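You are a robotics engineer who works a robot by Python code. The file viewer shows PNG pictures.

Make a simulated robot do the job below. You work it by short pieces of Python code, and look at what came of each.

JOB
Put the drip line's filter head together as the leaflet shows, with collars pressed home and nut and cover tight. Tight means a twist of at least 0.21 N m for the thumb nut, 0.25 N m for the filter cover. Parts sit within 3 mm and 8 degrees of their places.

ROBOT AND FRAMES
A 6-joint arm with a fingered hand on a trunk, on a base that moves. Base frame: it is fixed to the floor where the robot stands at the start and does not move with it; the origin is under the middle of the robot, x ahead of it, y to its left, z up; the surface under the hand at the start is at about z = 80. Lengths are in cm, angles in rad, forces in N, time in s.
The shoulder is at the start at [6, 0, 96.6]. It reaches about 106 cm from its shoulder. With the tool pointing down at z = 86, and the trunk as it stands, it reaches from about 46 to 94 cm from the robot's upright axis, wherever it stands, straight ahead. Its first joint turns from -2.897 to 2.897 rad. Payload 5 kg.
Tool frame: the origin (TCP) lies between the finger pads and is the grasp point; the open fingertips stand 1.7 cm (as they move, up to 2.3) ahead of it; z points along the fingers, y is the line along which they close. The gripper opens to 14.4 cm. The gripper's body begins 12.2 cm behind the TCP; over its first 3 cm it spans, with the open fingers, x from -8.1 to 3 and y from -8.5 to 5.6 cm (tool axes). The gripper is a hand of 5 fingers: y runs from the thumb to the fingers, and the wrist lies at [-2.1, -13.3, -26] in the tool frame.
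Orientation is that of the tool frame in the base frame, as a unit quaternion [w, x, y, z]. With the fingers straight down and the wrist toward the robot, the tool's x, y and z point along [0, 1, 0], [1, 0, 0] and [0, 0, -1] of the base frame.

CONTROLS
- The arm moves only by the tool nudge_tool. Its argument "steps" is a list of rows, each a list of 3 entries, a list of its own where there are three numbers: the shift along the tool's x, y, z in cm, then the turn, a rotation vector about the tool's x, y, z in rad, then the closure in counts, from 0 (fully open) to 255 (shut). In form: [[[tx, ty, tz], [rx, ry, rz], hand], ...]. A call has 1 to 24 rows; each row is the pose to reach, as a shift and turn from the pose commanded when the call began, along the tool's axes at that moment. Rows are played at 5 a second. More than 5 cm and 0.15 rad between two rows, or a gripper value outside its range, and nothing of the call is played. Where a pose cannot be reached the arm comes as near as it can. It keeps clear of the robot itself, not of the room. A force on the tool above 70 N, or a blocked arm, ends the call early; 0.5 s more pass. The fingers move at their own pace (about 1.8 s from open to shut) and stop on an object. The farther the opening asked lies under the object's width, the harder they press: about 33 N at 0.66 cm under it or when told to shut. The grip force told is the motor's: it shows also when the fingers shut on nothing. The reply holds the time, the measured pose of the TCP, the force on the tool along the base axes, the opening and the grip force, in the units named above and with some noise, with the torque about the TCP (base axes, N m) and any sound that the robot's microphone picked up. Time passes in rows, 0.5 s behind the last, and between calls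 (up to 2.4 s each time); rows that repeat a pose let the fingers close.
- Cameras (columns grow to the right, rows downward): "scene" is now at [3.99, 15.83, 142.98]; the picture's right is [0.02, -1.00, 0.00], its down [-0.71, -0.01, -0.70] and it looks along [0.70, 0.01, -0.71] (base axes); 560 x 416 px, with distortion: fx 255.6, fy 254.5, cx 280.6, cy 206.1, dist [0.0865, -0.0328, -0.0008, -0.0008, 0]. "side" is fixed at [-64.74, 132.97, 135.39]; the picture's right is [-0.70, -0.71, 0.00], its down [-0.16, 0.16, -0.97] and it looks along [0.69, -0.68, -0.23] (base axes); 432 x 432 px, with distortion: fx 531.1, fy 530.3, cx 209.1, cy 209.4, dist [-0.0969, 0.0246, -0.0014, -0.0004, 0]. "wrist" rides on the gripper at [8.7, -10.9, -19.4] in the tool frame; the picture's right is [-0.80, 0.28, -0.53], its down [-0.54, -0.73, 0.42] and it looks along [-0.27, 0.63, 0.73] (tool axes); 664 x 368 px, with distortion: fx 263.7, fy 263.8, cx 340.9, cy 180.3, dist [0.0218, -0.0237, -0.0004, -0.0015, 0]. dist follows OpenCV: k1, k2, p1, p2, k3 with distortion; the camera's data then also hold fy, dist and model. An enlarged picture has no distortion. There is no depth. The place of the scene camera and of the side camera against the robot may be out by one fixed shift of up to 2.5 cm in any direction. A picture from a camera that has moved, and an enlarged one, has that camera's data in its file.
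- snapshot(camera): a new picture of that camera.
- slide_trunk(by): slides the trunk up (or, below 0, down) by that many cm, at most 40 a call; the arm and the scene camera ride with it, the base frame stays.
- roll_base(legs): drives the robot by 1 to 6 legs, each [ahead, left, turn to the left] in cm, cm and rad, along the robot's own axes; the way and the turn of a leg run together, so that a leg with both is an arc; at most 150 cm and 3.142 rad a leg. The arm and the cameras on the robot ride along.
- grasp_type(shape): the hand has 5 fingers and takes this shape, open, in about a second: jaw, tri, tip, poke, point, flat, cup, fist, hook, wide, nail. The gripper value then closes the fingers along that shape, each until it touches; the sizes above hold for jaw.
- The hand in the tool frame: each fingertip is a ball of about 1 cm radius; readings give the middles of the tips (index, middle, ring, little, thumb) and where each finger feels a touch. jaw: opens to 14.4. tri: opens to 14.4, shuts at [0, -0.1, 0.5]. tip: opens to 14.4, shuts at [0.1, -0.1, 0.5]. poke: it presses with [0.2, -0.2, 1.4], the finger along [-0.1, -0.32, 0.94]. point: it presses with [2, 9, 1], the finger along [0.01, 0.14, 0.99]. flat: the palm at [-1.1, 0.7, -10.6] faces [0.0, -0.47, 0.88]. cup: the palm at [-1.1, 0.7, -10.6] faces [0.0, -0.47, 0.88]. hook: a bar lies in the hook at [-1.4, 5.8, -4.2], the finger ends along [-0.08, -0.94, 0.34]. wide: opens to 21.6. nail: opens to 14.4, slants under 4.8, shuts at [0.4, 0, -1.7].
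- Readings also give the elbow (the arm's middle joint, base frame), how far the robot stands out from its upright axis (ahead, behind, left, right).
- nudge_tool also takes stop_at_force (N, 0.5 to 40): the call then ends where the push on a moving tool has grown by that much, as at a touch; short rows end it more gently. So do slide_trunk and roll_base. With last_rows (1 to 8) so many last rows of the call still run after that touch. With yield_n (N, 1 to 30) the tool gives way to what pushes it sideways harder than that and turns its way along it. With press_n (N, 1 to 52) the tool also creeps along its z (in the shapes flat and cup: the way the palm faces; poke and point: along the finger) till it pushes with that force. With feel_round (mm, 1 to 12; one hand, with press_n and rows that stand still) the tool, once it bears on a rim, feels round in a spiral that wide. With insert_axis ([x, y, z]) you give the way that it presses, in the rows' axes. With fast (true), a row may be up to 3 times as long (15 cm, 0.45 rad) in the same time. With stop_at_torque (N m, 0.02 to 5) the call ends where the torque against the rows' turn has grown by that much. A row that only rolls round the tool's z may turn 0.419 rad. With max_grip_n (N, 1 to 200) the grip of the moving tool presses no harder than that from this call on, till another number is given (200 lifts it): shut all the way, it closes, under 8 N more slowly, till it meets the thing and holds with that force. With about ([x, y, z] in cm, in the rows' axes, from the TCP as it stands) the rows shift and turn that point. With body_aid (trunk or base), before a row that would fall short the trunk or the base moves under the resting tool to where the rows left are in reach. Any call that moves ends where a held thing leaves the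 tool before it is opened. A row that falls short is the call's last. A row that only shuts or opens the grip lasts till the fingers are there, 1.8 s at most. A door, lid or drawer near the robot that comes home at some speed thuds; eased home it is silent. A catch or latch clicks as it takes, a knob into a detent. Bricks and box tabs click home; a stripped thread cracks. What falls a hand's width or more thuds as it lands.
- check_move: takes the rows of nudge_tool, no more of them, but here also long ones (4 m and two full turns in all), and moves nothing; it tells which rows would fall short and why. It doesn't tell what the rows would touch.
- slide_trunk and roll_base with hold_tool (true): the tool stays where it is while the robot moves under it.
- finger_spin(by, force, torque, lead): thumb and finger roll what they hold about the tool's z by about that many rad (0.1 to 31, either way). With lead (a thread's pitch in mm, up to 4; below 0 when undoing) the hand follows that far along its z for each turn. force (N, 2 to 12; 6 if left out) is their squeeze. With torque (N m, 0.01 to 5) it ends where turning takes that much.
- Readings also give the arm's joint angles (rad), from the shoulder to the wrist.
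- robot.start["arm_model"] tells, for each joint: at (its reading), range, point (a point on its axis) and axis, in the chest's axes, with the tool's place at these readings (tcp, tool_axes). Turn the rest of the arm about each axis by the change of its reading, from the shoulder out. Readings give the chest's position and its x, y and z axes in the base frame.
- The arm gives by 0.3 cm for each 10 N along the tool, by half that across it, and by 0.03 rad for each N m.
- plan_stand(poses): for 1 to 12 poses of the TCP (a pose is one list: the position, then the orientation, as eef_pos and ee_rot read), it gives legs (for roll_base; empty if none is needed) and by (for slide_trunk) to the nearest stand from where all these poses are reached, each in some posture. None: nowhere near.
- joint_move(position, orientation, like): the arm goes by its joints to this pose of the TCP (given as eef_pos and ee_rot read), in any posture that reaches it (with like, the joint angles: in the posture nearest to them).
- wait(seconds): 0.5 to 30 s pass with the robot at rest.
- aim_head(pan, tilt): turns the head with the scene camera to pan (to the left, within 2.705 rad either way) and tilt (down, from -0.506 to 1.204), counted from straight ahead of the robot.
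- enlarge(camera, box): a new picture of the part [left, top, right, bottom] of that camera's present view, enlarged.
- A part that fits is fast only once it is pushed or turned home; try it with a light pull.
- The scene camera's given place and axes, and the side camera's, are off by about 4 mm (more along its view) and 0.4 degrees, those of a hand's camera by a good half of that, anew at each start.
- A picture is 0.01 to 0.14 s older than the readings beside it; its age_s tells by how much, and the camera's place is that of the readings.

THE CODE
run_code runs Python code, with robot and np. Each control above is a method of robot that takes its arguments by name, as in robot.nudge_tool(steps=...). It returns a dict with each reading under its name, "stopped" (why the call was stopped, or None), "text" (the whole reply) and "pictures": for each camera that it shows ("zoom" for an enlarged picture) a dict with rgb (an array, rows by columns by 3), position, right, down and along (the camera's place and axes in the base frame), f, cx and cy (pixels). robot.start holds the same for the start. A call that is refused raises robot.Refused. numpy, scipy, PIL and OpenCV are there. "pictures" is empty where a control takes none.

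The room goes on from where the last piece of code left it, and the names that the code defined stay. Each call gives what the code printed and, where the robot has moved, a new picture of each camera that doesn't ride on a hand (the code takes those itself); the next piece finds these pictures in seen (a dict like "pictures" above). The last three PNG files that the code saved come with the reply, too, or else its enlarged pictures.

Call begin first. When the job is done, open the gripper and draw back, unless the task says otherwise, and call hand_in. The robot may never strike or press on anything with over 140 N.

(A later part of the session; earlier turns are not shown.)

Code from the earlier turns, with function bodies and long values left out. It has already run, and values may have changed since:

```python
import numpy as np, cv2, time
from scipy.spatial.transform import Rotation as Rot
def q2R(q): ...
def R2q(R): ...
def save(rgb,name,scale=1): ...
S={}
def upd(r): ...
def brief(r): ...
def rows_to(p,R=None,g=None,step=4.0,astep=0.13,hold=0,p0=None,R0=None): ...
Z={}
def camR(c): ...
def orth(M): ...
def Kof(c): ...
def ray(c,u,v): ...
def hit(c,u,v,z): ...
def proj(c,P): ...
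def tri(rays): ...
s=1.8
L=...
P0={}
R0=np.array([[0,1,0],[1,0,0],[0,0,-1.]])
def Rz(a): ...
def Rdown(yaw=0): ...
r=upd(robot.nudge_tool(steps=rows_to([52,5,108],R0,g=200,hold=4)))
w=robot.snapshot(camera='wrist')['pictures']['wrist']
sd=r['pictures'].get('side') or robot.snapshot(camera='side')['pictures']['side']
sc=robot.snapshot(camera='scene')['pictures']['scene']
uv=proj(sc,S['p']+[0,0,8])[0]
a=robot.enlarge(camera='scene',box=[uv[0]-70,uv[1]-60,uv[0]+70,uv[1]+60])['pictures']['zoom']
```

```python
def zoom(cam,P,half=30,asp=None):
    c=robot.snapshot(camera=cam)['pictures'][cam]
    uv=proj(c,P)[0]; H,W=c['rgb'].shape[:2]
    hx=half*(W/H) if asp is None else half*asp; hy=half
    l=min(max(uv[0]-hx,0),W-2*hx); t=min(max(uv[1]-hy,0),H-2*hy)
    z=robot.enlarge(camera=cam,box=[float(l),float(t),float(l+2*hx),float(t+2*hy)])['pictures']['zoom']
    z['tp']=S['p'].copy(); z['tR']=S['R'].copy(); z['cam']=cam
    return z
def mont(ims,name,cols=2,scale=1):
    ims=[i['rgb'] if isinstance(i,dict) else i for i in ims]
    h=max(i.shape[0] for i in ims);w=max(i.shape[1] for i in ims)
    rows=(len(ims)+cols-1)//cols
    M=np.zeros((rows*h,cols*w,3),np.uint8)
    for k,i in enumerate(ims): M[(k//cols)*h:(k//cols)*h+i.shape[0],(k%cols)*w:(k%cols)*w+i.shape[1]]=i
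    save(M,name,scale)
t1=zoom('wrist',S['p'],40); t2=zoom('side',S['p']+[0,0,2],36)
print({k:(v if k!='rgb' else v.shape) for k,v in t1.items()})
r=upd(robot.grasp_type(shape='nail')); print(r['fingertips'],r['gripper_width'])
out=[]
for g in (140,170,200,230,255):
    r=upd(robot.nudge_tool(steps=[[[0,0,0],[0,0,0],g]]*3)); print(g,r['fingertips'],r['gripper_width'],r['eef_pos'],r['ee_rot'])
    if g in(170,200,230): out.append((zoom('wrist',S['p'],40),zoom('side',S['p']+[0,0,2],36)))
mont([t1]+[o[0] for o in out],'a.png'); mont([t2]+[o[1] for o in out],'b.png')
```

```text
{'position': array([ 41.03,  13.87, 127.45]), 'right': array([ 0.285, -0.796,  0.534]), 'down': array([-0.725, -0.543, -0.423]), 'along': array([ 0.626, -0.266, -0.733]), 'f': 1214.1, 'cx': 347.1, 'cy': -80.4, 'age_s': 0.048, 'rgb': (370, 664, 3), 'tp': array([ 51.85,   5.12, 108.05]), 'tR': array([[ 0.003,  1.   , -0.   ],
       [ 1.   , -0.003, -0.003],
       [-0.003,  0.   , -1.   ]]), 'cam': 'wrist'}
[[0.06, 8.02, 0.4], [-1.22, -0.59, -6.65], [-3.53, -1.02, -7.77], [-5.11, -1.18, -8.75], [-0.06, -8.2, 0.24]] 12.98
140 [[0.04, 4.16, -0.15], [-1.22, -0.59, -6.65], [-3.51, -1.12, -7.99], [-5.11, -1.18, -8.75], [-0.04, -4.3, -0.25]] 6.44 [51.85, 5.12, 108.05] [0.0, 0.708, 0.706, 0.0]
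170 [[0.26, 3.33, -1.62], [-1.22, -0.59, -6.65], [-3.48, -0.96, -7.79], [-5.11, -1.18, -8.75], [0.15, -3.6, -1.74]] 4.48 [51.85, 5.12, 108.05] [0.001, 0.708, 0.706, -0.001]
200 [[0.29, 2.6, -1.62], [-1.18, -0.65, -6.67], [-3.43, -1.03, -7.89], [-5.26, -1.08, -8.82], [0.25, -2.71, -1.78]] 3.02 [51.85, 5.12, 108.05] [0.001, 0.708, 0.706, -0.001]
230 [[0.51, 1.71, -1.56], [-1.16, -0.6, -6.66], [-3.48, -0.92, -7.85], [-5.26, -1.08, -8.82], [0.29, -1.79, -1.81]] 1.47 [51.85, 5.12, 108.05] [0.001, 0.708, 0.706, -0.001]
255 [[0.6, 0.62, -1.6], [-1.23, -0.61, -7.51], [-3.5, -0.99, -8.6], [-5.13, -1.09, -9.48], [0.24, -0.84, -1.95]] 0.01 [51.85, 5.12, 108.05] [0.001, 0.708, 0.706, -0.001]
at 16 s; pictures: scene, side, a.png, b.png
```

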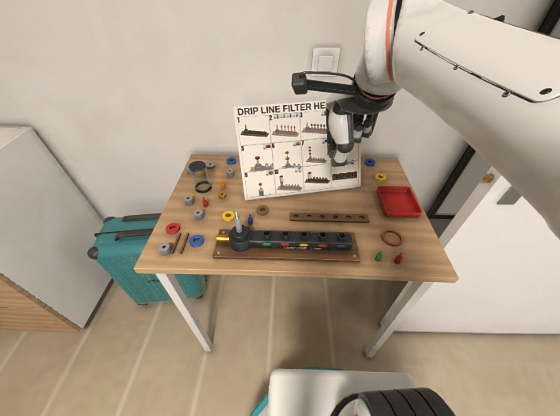

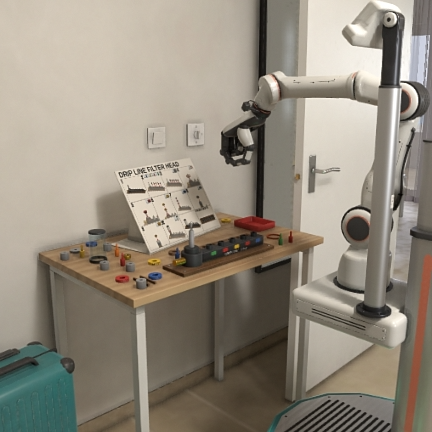

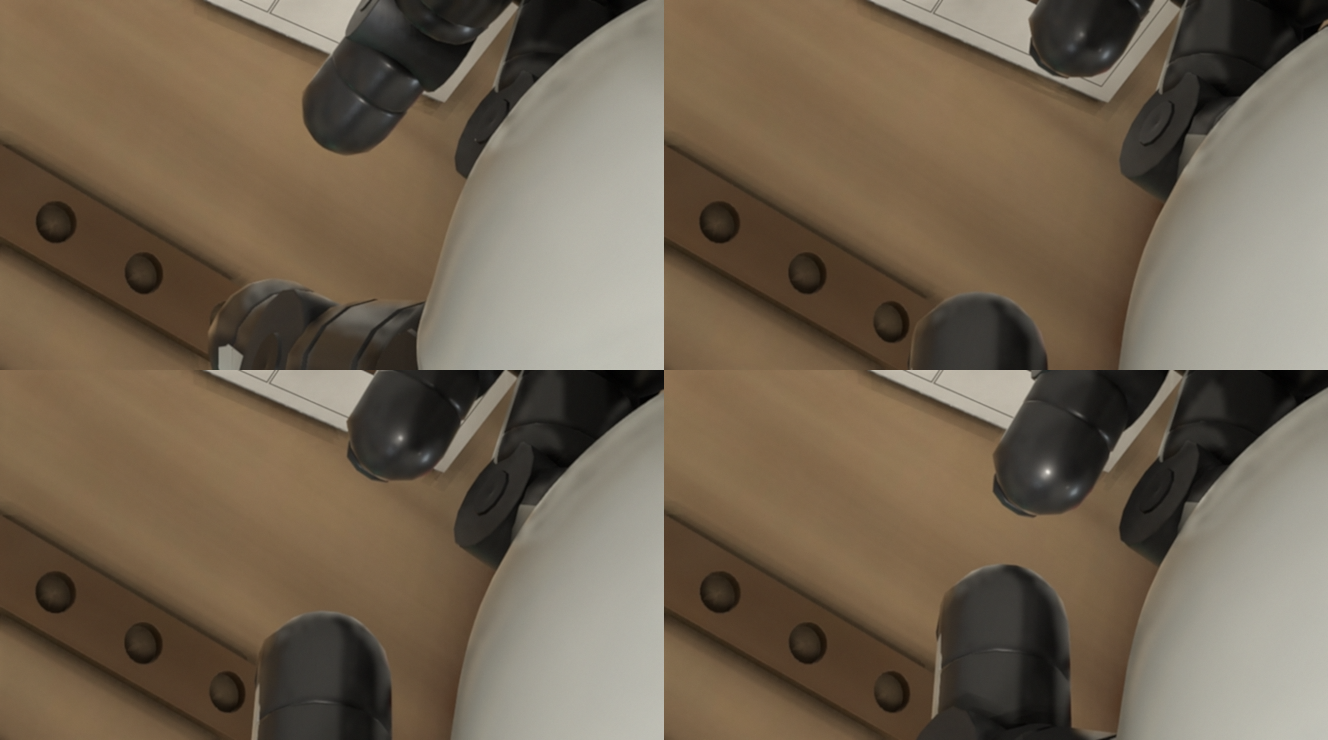

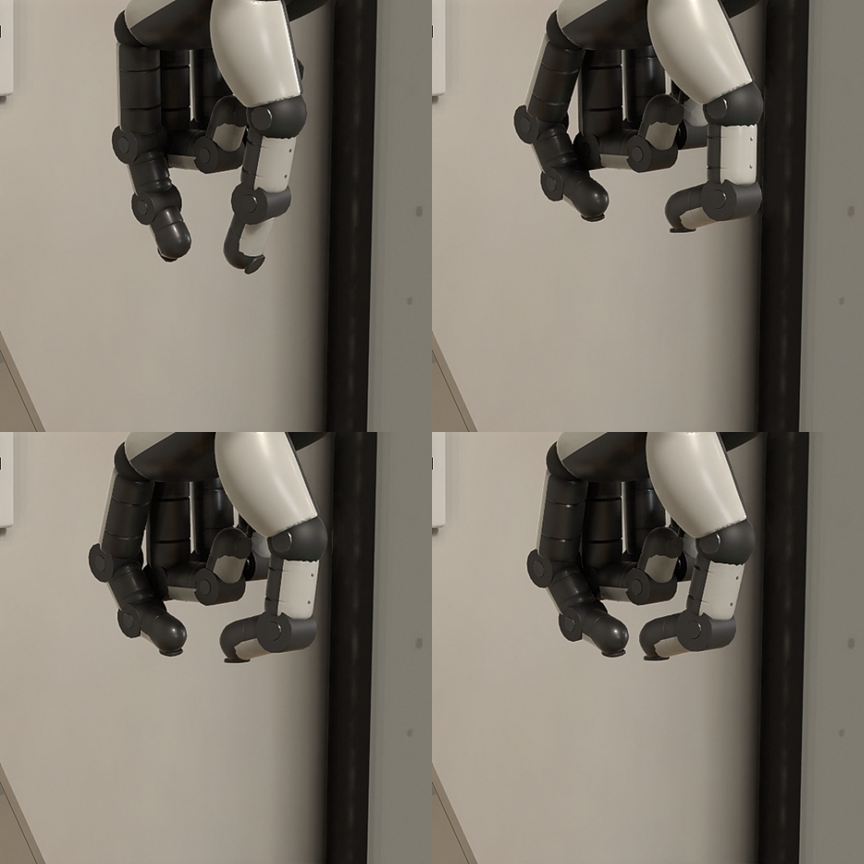

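```python
r=upd(robot.grasp_type(shape='tip')); S['g']=235
def go(p,R=None,g=None,step=4.0,astep=0.13,hold=2,fix=1,tol=0.04,**kw):
    if g is not None: S['g']=g
    R=S['R'] if R is None else R
    rows=rows_to(p,R,None,step,astep,hold)
    if len(rows)>24:
        mid=(S['p']+np.array(p))/2; Rm=S['R']@Rot.from_rotvec(Rot.from_matrix(S['R'].T@R).as_rotvec()/2).as_matrix()
        r=go(mid,Rm,None,step,astep,0,0,**kw)
        if r['stopped']: return r
        return go(p,R,None,step,astep,hold,fix,tol,**kw)
    r=upd(robot.nudge_tool(steps=rows,**kw))
    if r['stopped']: print('STOPPED',r['stopped']); return r
    for i in range(fix):
        if np.linalg.norm(S['p']-p)<tol and np.linalg.norm(Rot.from_matrix(S['R'].T@R).as_rotvec())<0.004: break
        r=upd(robot.nudge_tool(steps=rows_to(p,R,None,step,astep,1),**kw))
        if r['stopped']: print('STOPPED',r['stopped']); return r
    return r
def tiles(cam,box,n=4.0):
    """sharp composite of a part of the view (virtual pinhole, n times)"""
    pass
W=[]
r=go([52,5,108],R0); brief(r)
for i in range(3):
    c=robot.snapshot(camera='wrist')['pictures']['wrist']; print(c['position'],np.round(c['right'],5).tolist(),np.round(c['along'],5).tolist())
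W.append(c)
for k,(u,v) in dict(s1=(203,375),s3=(316,431),s5=(415,480)).items(): print(k,hit(c,u/1.5,v/1.5,85))
r=go([50,30,106],R0); brief(r)
c=robot.snapshot(camera='wrist')['pictures']['wrist']; W.append(c); save(c['rgb'],'w.png',1.5)
```

```text
t 19.2 p [52.06, 4.98, 107.97] q [0.0, 0.707, 0.707, -0.001] F [-0.1, -1.3, 1.0] T [0.03, -0.02, 0.02] w 1.93 gf 9.1 stop None
[ 41.19  13.76 127.45] [0.285, -0.7953, 0.535] [0.6258, -0.2684, -0.7324]
[ 41.19  13.76 127.45] [0.285, -0.7953, 0.535] [0.6258, -0.2684, -0.7324]
[ 41.19  13.76 127.45] [0.285, -0.7953, 0.535] [0.6258, -0.2684, -0.7324]
s1 [48.428 20.654 85.   ]
s3 [48.229 10.196 85.   ]
s5 [48.011 -0.44  85.   ]
t 22.6 p [49.83, 29.89, 105.85] q [0.001, 0.708, 0.706, -0.001] F [0.2, -0.4, 0.5] T [-0.07, -0.03, 0.03] w 0.93 gf 0.1 stop None
at 23 s; pictures: scene, side, w.png
```

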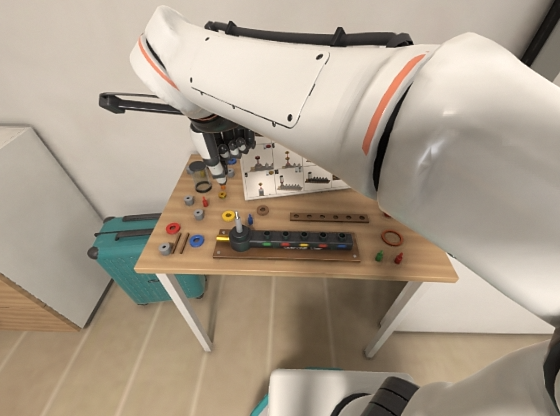

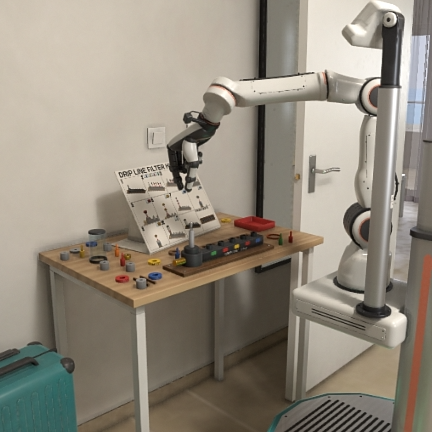

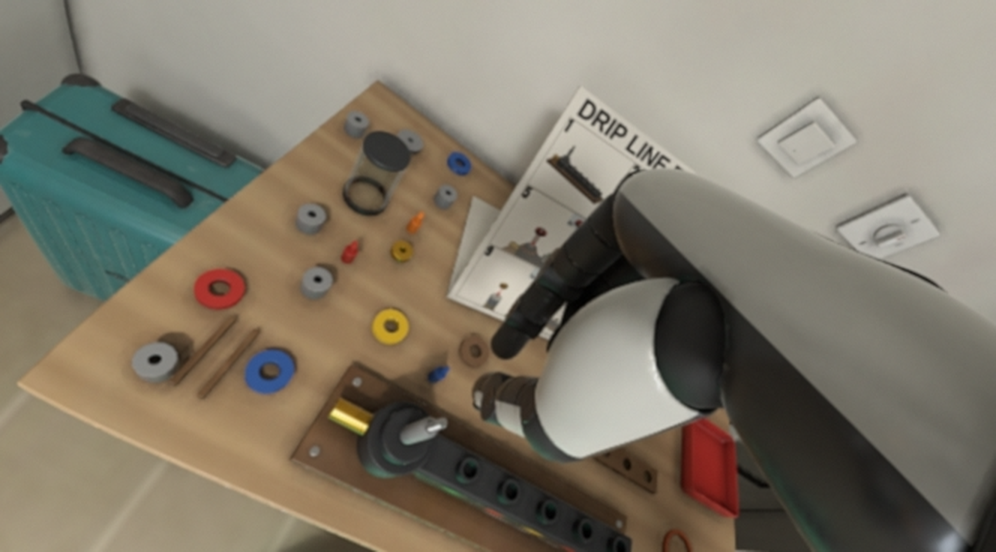

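```python
pts=dict(s1=((203,375),(467,468)),s2=((262,404),(509,490)),s3=((316,431),(547,511)),yel1=((159,225),(391,325)),post=((84,279),(441,423)),colMid=((60,163),(317,279)),colMidL=((72,99),(311,213)),plate=((242,45),(409,141)),nut=((196,149),(401,250)),brown=((279,264),(474,349)),screw=((11,341),(315,451)))
for k,(a,b) in pts.items():
    p,e=tri([ray(W[0],a[0]/1.5,a[1]/1.5),ray(W[1],b[0]/1.5,b[1]/1.5)]); print(k,p,np.round(e,2),(p-P0[k]) if k in P0 else '')
t=time.time()
zs=[zoom('wrist',p,32) for p in ([49,29,90],[48.4,20,85],[59,34,81],[59,44,82])]
print(time.time()-t)
mont(zs,'a.png')
```

```text
s1 [48.275 20.634 84.998] [0.15 0.15] [-1.667  0.158 -0.002]
s2 [48.136 15.375 85.211] [0.18 0.18] [-1.726  0.215  0.211]
s3 [47.962 10.2   85.252] [0.22 0.22] [-1.844  0.379  0.252]
yel1 [59.595 33.912 80.479] [0.1 0.1] [-0.918  0.081 -0.521]
post [48.384 28.231 94.374] [0.34 0.34] [-2.781 -0.281  1.374]
colMid [59.562 43.461 81.458] [0.12 0.12] [-0.728  0.159 -1.042]
colMidL [66.26  48.493 81.34 ] [0.04 0.04] [-0.54   0.327 -1.16 ]
plate [87.705 45.617 80.128] [0.13 0.13] [-0.736  0.161 -0.872]
nut [69.325 37.686 80.665] [0.14 0.14] [-0.875  0.158 -0.835]
brown [62.521 23.024 80.261] [0.09 0.09] [-0.814  0.213 -0.739]
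screw [44.762 34.2   81.152] [0.16 0.16] 
9.432739734649658
at 23 s; pictures: a.png
```

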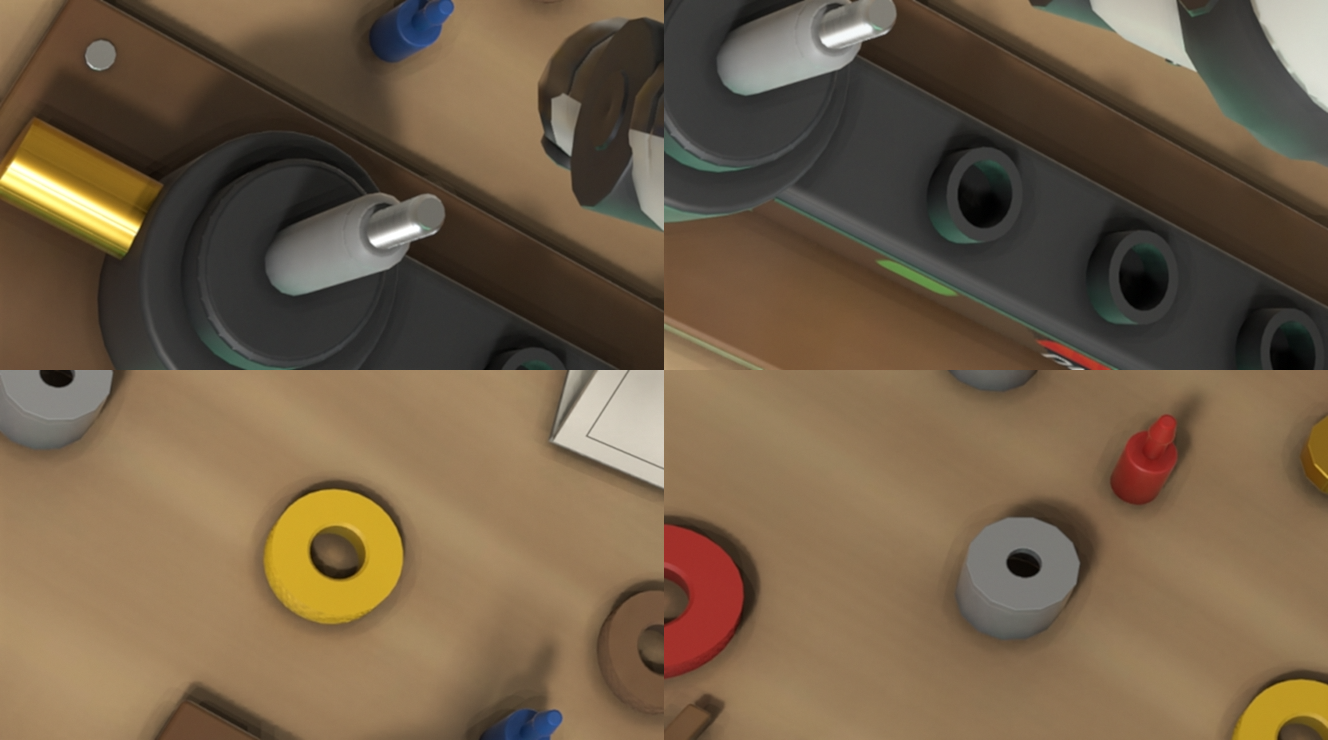

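```python
from scipy.optimize import least_squares, minimize
from scipy.ndimage import map_coordinates, gaussian_filter
CAMS={}
def camnow(cam):
    key=(cam,S['r'].get('time'))
    if CAMS.get(cam,(None,))[0]!=key:
        pics=S['r'].get('pictures') or {}
        c=pics[cam] if cam in pics else robot.snapshot(camera=cam)['pictures'][cam]
        c['tp']=S['p'].copy(); c['tR']=S['R'].copy(); c['cam']=cam
        CAMS[cam]=(key,c)
    return CAMS[cam][1]
def corr(c): return c
def zoom(cam,P,half=30,asp=None):
    c=camnow(cam)
    uv=proj(corr(c),P)[0]; H,W_=c['rgb'].shape[:2]
    hx=half*(W_/H) if asp is None else half*asp; hy=half
    l=min(max(uv[0]-hx,0),W_-2*hx); t=min(max(uv[1]-hy,0),H-2*hy)
    z=robot.enlarge(camera=cam,box=[float(l),float(t),float(l+2*hx),float(t+2*hy)])['pictures']['zoom']
    z['tp']=S['p'].copy(); z['tR']=S['R'].copy(); z['cam']=cam; z['joints']=S['r'].get('joint angles'); z['chest']=S['r'].get('chest position'); z['chaxes']=S['r'].get('chest axes'); z['t']=S['r'].get('time')
    return z
def rect(c,C,half=3.0,res=0.02):
    """top view on plane z=C[2]; up = +x, left = +y"""
    n=int(round(2*half/res)); a=(np.arange(n)-(n-1)/2)*res
    X=C[0]-a[:,None]+0*a[None,:]; Y=C[1]-a[None,:]+0*a[:,None]
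    P=np.stack([X,Y,np.full_like(X,C[2])],-1).reshape(-1,3)
    if 'dist' in c: uv=proj(c,P)
    else:
        Q=(P-np.array(c['position']))@orth(camR(c)); uv=np.stack([c['f']*Q[:,0]/Q[:,2]+c['cx'],c['f']*Q[:,1]/Q[:,2]+c['cy']],1)
    uv=uv.reshape(n,n,2).astype(np.float32)
    return cv2.remap(c['rgb'],uv[...,0],uv[...,1],cv2.INTER_CUBIC)
def grid(im,res=0.02,step=0.5):
    im=im.copy(); n=im.shape[0]; m=(n-1)/2
    k=int(m*res/step)
    for i in range(-k,k+1):
        x=int(round(m+i*step/res))
        for j in range(-k,k+1):
            y=int(round(m+j*step/res))
            if 0<=x<n and 0<=y<n:
                col=(255,0,255) if (i==0 or j==0) else (0,255,255)
                im[max(y-1,0):y+1,max(x-1,0):x+1]=col
    return im
ims=[grid(rect(zs[0],[48.4,28.3,85.5],4)),grid(rect(zs[1],[48.3,20.6,85],4)),grid(rect(zs[2],[59.6,33.9,80.4],4)),grid(rect(zs[3],[59.56,43.46,81.5],4))]
mont(ims,'a.png',2,1.3)
```

```text
at 23 s; pictures: a.png
```

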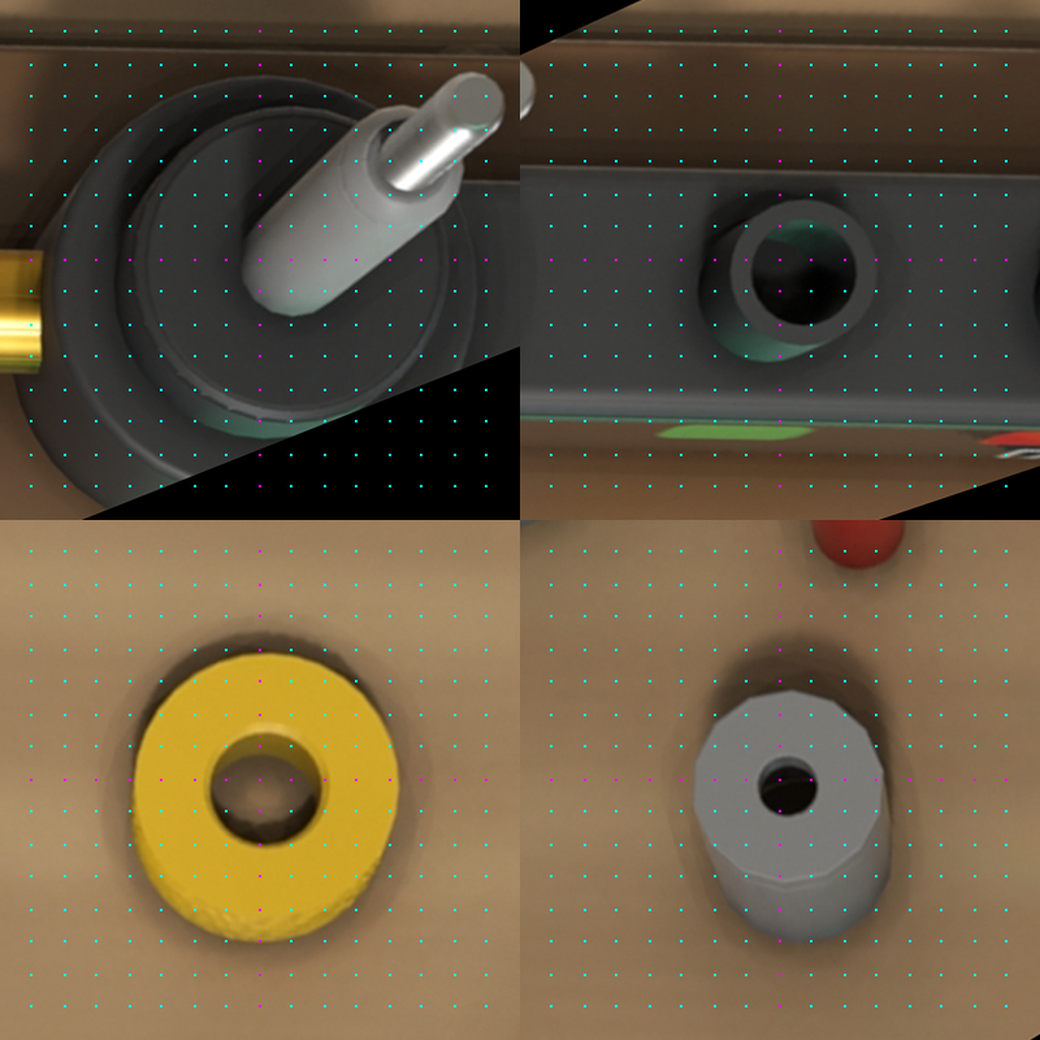

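```python
def fitc(c,C,radii,search=0.7,res=0.02,cap=6.0,show=None,scale=True,sig=1.2,mask=None):
    half=max(radii)*1.08+search+0.2
    im=rect(corr(c),C,half,res); n=im.shape[0]; m=(n-1)/2
    valid=cv2.erode((im.sum(2)>0).astype(np.uint8),np.ones((9,9)))>0
    I=np.sqrt(im.astype(np.float32)+4)*12
    gx=np.stack([gaussian_filter(I[...,k],sig,order=(0,1)) for k in range(3)],-1)*valid[...,None]
    gy=np.stack([gaussian_filter(I[...,k],sig,order=(1,0)) for k in range(3)],-1)*valid[...,None]
    th=np.linspace(0,2*np.pi,72,endpoint=False)
    if mask is not None: th=th[mask(th)]
    cs,sn=np.cos(th),np.sin(th)
    def samp(cx,cy,s,order):
        tot=0
        for r_ in radii:
            x=cx[:,None]+r_*s/res*cs; y=cy[:,None]+r_*s/res*sn
            if order==0:
                xi=np.clip(np.round(x).astype(int),0,n-1); yi=np.clip(np.round(y).astype(int),0,n-1)
                g=gx[yi,xi]*cs[None,:,None]+gy[yi,xi]*sn[None,:,None]
            else:
                g=np.stack([map_coordinates(gx[...,k],[y,x],order=1)*cs+map_coordinates(gy[...,k],[y,x],order=1)*sn for k in range(3)],-1)
            g=np.sqrt((g**2).mean(-1)); tot=tot+np.log1p(g/cap*3).mean(1)
        return tot/len(radii)
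    a=np.arange(-search/res,search/res+1,1.5); cx,cy=[v.ravel()+m for v in np.meshgrid(a,a)]
    best=(-1,)
    for s in ((0.96,1,1.04) if scale else (1,)):
        sc_=samp(cx,cy,s,0); i=sc_.argmax()
        if sc_[i]>best[0]: best=(sc_[i],cx[i],cy[i],s)
    f=lambda v:-samp(np.array([v[0]]),np.array([v[1]]),v[2]/50 if scale else 1,1)[0]
    x0=np.array([best[1],best[2],best[3]*50])
    o=minimize(f,x0,method='Nelder-Mead',options=dict(initial_simplex=np.vstack([x0,x0+np.eye(3)]),xatol=0.03,fatol=1e-4))
    cx,cy,s=o.x; s=s/50 if scale else 1
    P=np.array([C[0]-(cy-m)*res,C[1]-(cx-m)*res,C[2]])
    if show is not None:
        v=im.copy()
        for r_ in radii:
            for t_ in th[::2]: 
                x=int(round(cx+r_*s/res*np.cos(t_)));y=int(round(cy+r_*s/res*np.sin(t_)))
                if 0<=x<n and 0<=y<n: v[max(y-1,0):y+1,max(x-1,0):x+1]=(255,0,255)
        show.append(cv2.resize(v,(200,200),interpolation=cv2.INTER_AREA))
    return P,s,-o.fun
F={}
for k in ('s1','s2','s3','s4','s5'): F[k]=dict(C=P0[k]+[-1.8,0.1,0],radii=[0.8,1.12])
for k in ('colMid','colMidL','colNear','colFarR'): F[k]=dict(C=P0[k]+[-0.75,0.15,-1.05],radii=[0.45,1.42])
for k in ('yel1','red','blue1','brown','blueFarL','blueR','yelR'): F[k]=dict(C=P0[k]+[-0.9,0.1,-0.6],radii=[0.85,2.0])
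F['plate']=dict(C=P0['plate']+[-0.75,0.15,-0.85],radii=[0.45,2.0])
for k,(n,u,v) in dict(scNL=('c',155,633),scFL=('c',208,412),scNR=('d',833,578)).items():
    F[k]=dict(C=hit(Z[n],u/1.8,v/1.8,81.4)+[-1.3,0.1,-0.3],radii=[0.36])
F['scFR']=dict(C=F['scNR']['C']+F['scFL']['C']-F['scNL']['C'],radii=[0.36])
OBS=[]
def visible(c,P,mg=14):
    uv=proj(corr(c),P)[0]; H,W_=c['rgb'].shape[:2]
    if not(mg<uv[0]<W_-mg and mg<uv[1]<H-mg): return False
    if c['cam']=='wrist':
        poly=np.array([[300,235],[330,200],[405,108],[470,115],[664,210],[664,368],[330,368],[300,290]],np.int32)
        return cv2.pointPolygonTest(poly,(float(uv[0]),float(uv[1])),True)<-8
    return True
def survey(cam,names,name='a.png',search=0.7,half=30,cols=7):
    c=camnow(cam); show=[]; zz=[]; H,W_=c['rgb'].shape[:2]
    for k in names:
        C=F[k]['C']
        if not visible(c,C): continue
        rr=max(F[k]['radii'])+0.3
        ring=C+rr*np.array([[1,0,0],[-1,0,0],[0,1,0],[0,-1,0],[.7,.7,0],[-.7,.7,0],[.7,-.7,0],[-.7,-.7,0]])
        z=None
        for q in zz:
            uv=proj(corr(q),ring); h_,w_=q['rgb'].shape[:2]
            if (uv>3).all() and (uv[:,0]<w_-3).all() and (uv[:,1]<h_-3).all(): z=q;break
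        if z is None: z=zoom(cam,C,half); zz.append(z)
        P,s_,sc_=fitc(z,C,F[k]['radii'],search=search,show=show)
        cv2.putText(show[-1],f'{k} {len(OBS)}',(2,14),0,0.5,(255,255,255),1)
        OBS.append(dict(k=k,z=z,uv=proj(corr(z),P)[0],s=s_,sc=sc_,P=P,ok=True))
        print(len(OBS)-1,k,P,round(s_,3),round(sc_,2))
    if show: mont(show,name,cols)
survey('wrist',list(F))
```

```text
0 colMid [59.484 43.356 81.45 ] 1.027 1.73
1 colMidL [66.195 48.301 81.45 ] 1.027 1.6
2 colNear [45.84  49.604 81.45 ] 1.026 1.86
3 colFarR [81.985 36.486 81.45 ] 1.026 1.33
4 yel1 [59.471 33.814 80.4  ] 1.021 1.56
5 red [54.044 50.113 80.4  ] 1.017 1.31
6 blue1 [49.29  41.683 80.4  ] 1.015 1.55
7 blueFarL [90.345 37.42  80.4  ] 1.004 0.99
8 plate [87.908 45.472 80.15 ] 1.013 1.21
9 scNL [44.634 34.219 81.1  ] 1.042 1.41
10 scFL [51.865 34.051 81.1  ] 1.119 1.95
at 23 s; pictures: a.png
```

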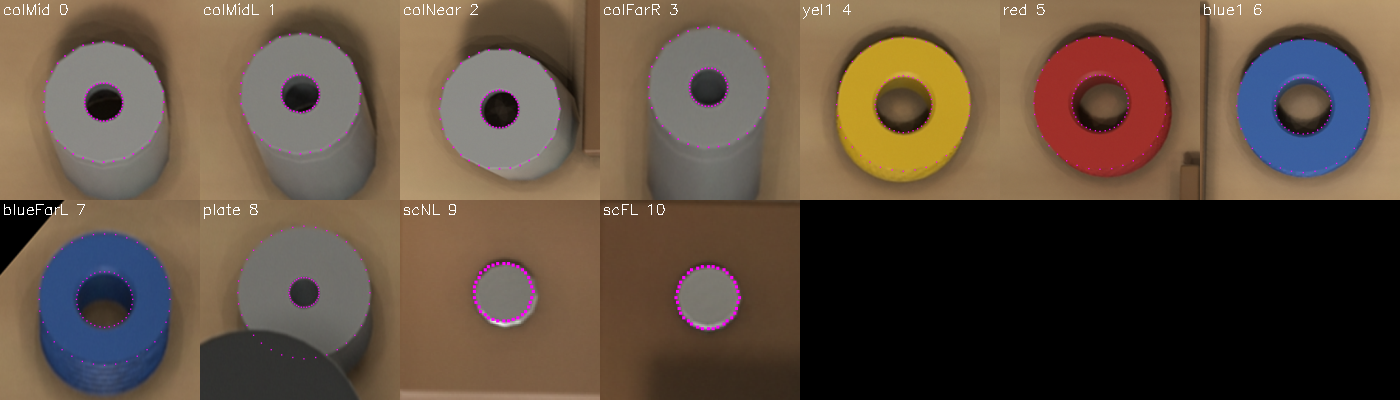

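```python
HANDPOLY=(np.array([[465,400],[490,335],[615,170],[660,165],[996,315],[996,552],[865,552],[715,425],[575,485],[480,450]])/1.5).astype(np.int32)
def visible(c,P,mg=14):
    uv=proj(corr(c),P)[0]; H,W_=c['rgb'].shape[:2]
    if not(mg<uv[0]<W_-mg and mg<uv[1]<H-mg): return False
    if c['cam']=='wrist': return cv2.pointPolygonTest(HANDPOLY,(float(uv[0]),float(uv[1])),True)<-8
    return True
for k in ('scNL','scFL','scNR','scFR'): F[k]['radii']=[0.39]
for k in F:
    if k.startswith('col'): F[k]['radii']=[0.46,1.46]
survey('wrist',['s1','s2','s3','s4'],'a.png')
r=go([52,12,102],Rdown(0.5),fix=0); brief(r); print(r['joint angles'])
survey('wrist',list(F),'b.png')
r=go([54,-8,100],Rdown(-0.5),fix=0); brief(r); print(r['joint angles'])
survey('wrist',list(F),'c.png')
```

```text
11 s1 [48.104 20.226 85.   ] 1.005 1.43
12 s2 [47.995 14.899 85.   ] 1.005 1.35
13 s3 [47.875  9.566 85.   ] 1.007 1.22
14 s4 [47.758  4.23  85.   ] 1.01 1.17
t 24.7 p [52.03, 11.88, 101.85] q [0.0, 0.51, 0.86, 0.002] F [-0.8, -0.8, 0.2] T [0.01, 0.02, 0.0] w 0.93 gf 0.1 stop None
[-0.101, -0.271, 0.0, 2.032, 0.091, 0.932, -0.806]
15 s1 [48.61  20.571 85.   ] 1.008 1.36
16 s2 [48.504 15.239 85.   ] 1.006 1.34
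17 s3 [48.388  9.907 85.   ] 1.006 1.42
18 s4 [48.275  4.581 85.   ] 1.007 1.45
19 colMid [60.013 43.673 81.45 ] 1.001 1.57
20 colMidL [66.746 48.653 81.45 ] 1.002 1.45
21 colNear [46.338 49.916 81.45 ] 1.0 1.65
22 colFarR [82.241 36.628 81.45 ] 1.032 0.45
23 yel1 [59.975 33.884 80.4  ] 1.021 1.44
24 red [54.546 50.195 80.4  ] 1.012 1.14
25 blue1 [49.77  41.751 80.4  ] 1.011 1.3
26 brown [62.744 22.863 80.4  ] 1.023 1.04
27 blueFarL [90.941 37.439 80.4  ] 1.06 0.58
28 yelR [ 80.7   -21.023  80.4  ] 1.006 1.14
29 plate [88.492 45.713 80.15 ] 1.017 1.26
30 scNL [45.093 34.151 81.1  ] 1.028 1.72
31 scFL [52.297 34.122 81.1  ] 0.773 1.27
t 26.9 p [54.09, -7.72, 99.96] q [-0.002, 0.86, 0.511, 0.003] F [0.9, 0.3, 0.5] T [0.0, 0.0, -0.02] w 0.93 gf 0.0 stop None
[0.096, -0.267, 0.0, 2.073, -0.574, 0.88, 0.354]
32 s3 [48.006 10.652 85.   ] 1.008 1.52
33 s4 [47.89   5.311 85.   ] 1.003 1.84
34 s5 [48.113 -0.102 85.   ] 0.995 0.74
35 colFarR [82.387 37.402 81.45 ] 0.96 0.0
36 yel1 [60.312 34.631 80.4  ] 0.96 0.0
37 blueR [ 90.139 -18.622  80.4  ] 1.004 0.97
38 yelR [ 80.415 -20.385  80.4  ] 1.005 1.13
39 scFR [51.34  -3.756 81.1  ] 1.033 1.89
at 27 s; pictures: scene, side, a.png, b.png, c.png
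```

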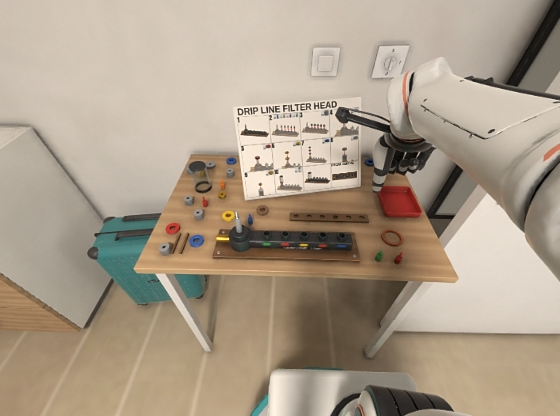

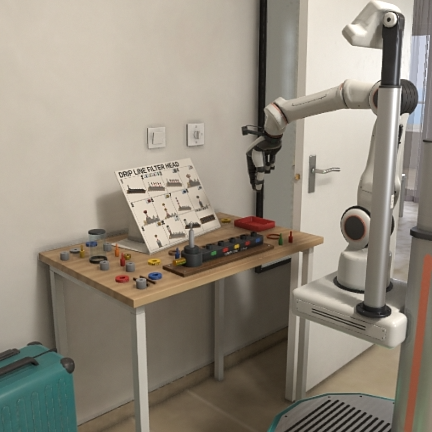

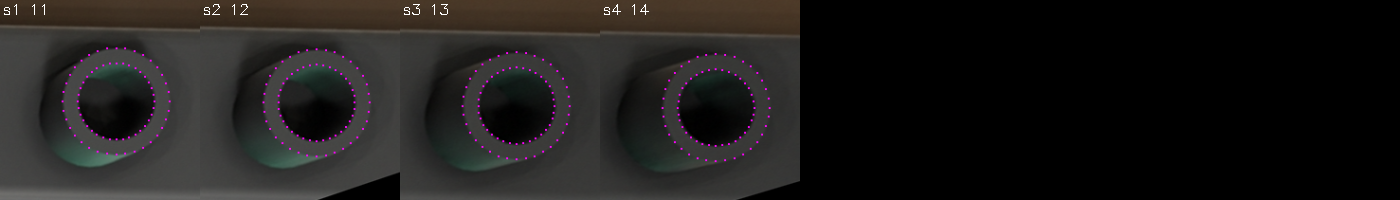

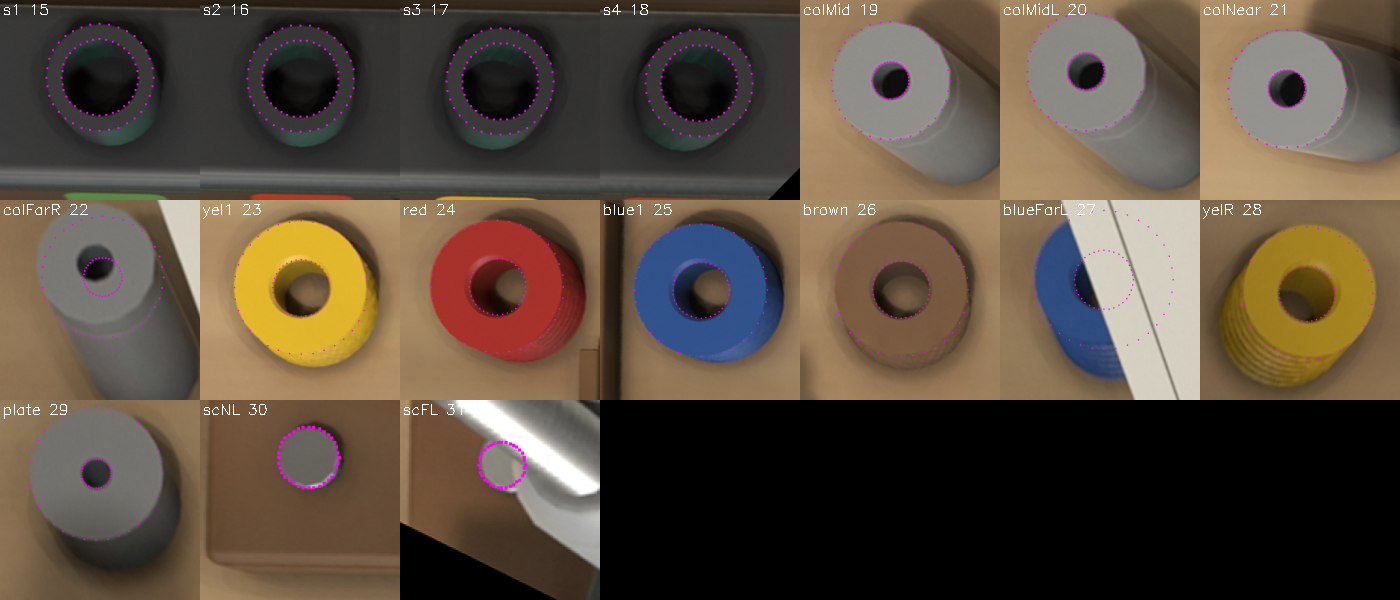

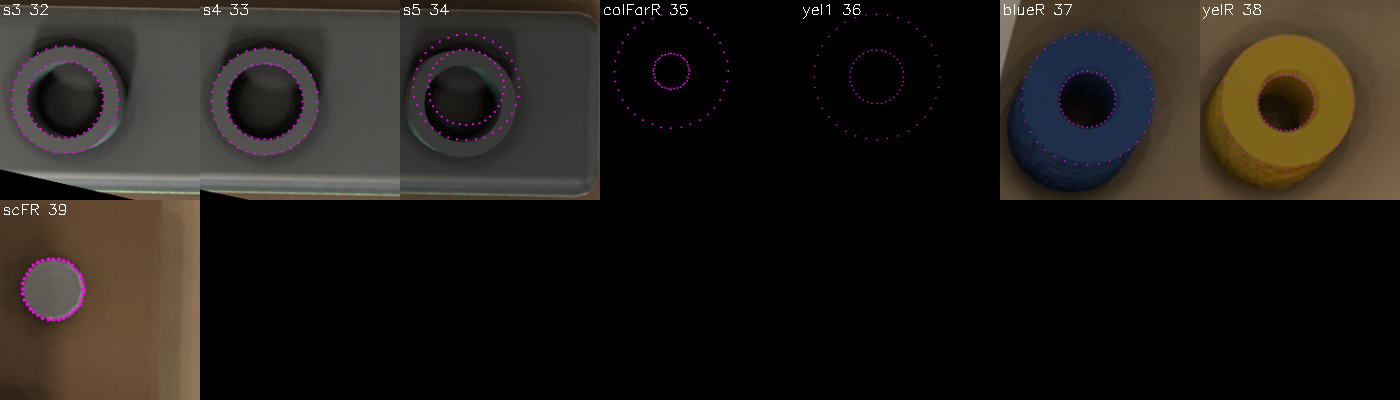

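```python
def refit(i,search=1.2,show=None,C=None):
    o=OBS[i]; P,s_,sc_=fitc(o['z'],F[o['k']]['C'] if C is None else C,F[o['k']]['radii'],search=search,show=show)
    o.update(uv=proj(corr(o['z']),P)[0],s=s_,sc=sc_,P=P); print(i,o['k'],P,round(s_,3),round(sc_,2))
for i in (22,34): refit(i)
for i in (27,31,35,36): OBS[i]['ok']=False
for k in ('s1','s2','s3','s4','s5'): F[k]['C']=F[k]['C']+[0.1,0.3,0]
survey('scene',[k for k in F],'a.png',search=1.6,half=36)
r=go([56,0,104],Rdown(1.0),fix=0); brief(r); print(r['joint angles'])
survey('wrist',list(F),'b.png',search=1.1)
r=go([52,22,103],Rdown(-0.6),fix=0); brief(r); print(r['joint angles'])
survey('wrist',list(F),'c.png',search=1.1)
```

```text
22 colFarR [82.599 36.812 81.45 ] 1.004 1.28
34 s5 [47.782 -0.023 85.   ] 1.009 1.45
40 s1 [46.563 20.385 85.   ] 0.997 0.65
41 s2 [46.474 15.232 85.   ] 0.991 0.75
42 s3 [46.372 10.027 85.   ] 1.003 0.86
43 s4 [49.642  4.761 85.   ] 1.005 0.58
44 s5 [49.69  -0.915 85.   ] 1.014 1.25
45 colMid [61.261 43.764 81.45 ] 1.007 1.52
46 colMidL [67.642 48.624 81.45 ] 1.052 0.52
47 colNear [47.549 50.036 81.45 ] 1.007 1.62
48 colFarR [83.167 36.115 81.45 ] 0.999 0.41
49 yel1 [61.1   34.002 80.4  ] 1.026 1.44
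50 red [55.561 50.42  80.4  ] 1.027 1.2
51 blue1 [50.8   41.921 80.4  ] 1.028 1.22
52 brown [63.912 22.912 80.4  ] 1.049 0.95
53 blueFarL [92.103 37.706 80.4  ] 1.014 1.04
54 blueR [ 91.87 -19.4   80.4 ] 0.988 0.98
55 yelR [ 79.743 -19.715  80.4  ] 0.941 0.52
56 plate [87.318 46.533 80.15 ] 0.985 0.55
57 scNL [46.063 34.299 81.1  ] 1.05 1.96
58 scFL [53.379 34.161 81.1  ] 1.052 1.99
59 scNR [45.424 -4.455 81.1  ] 1.048 1.94
60 scFR [49.667 -4.56  81.1  ] 0.948 0.48
t 29.8 p [55.85, 0.19, 104.04] q [0.001, 0.28, 0.96, -0.002] F [-0.2, -0.1, -0.5] T [-0.02, 0.02, 0.01] w 0.93 gf 0.1 stop None
[0.269, 0.028, 0.0, 1.679, 0.197, 1.522, -1.859]
61 s1 [48.645 20.9   85.   ] 1.006 1.19
62 s2 [48.546 15.564 85.   ] 1.007 1.16
63 s3 [48.438 10.234 85.   ] 1.009 1.3
64 s4 [48.314  4.9   85.   ] 1.007 1.4
65 s5 [48.21  -0.439 85.   ] 1.01 1.34
66 colMid [60.047 43.937 81.45 ] 0.999 1.33
67 colMidL [66.77  48.896 81.45 ] 0.997 1.21
68 colNear [46.394 50.206 81.45 ] 0.997 1.44
69 colFarR [80.856 37.316 81.45 ] 0.989 0.32
70 yel1 [60.08  33.973 80.4  ] 1.008 1.3
71 red [54.65  50.314 80.4  ] 1.01 1.14
72 blue1 [49.871 41.844 80.4  ] 1.026 1.14
73 brown [62.848 22.968 80.4  ] 1.019 0.96
74 blueFarL [90.199 36.457 80.4  ] 0.939 0.24
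75 plate [88.521 45.917 80.15 ] 0.976 0.93
76 scNL [45.2   34.197 81.1  ] 1.045 1.42
77 scFL [52.464 34.03  81.1  ] 1.05 1.55
78 scNR [44.395 -4.173 81.1  ] 1.03 1.95
79 scFR [51.665 -4.324 81.1  ] 1.033 1.92
t 33.5 p [52.23, 21.84, 102.82] q [-0.001, 0.886, 0.465, 0.0] F [-0.1, 0.4, -0.5] T [0.0, 0.02, -0.01] w 0.93 gf 0.0 stop None
[-0.681, -0.038, 0.0, 1.78, -1.084, 1.497, 1.011]
80 s1 [48.026 20.547 85.   ] 1.006 1.47
81 colMid [59.436 43.683 81.45 ] 1.002 1.82
82 colMidL [66.165 48.651 81.45 ] 1.002 1.63
83 colFarR [82.009 36.798 81.45 ] 0.999 1.64
84 yel1 [59.515 34.108 80.4  ] 1.018 1.76
85 blue1 [49.316 41.986 80.4  ] 1.015 1.71
86 brown [62.278 23.101 80.4  ] 1.015 1.17
87 blueFarL [90.423 37.694 80.4  ] 1.023 1.13
88 blueR [ 89.655 -18.5    80.4  ] 0.561 0.6
89 plate [87.943 45.795 80.15 ] 1.015 1.64
90 scFL [51.924 34.322 81.1  ] 1.032 2.05
at 34 s; pictures: scene, side, a.png, b.png, c.png
```

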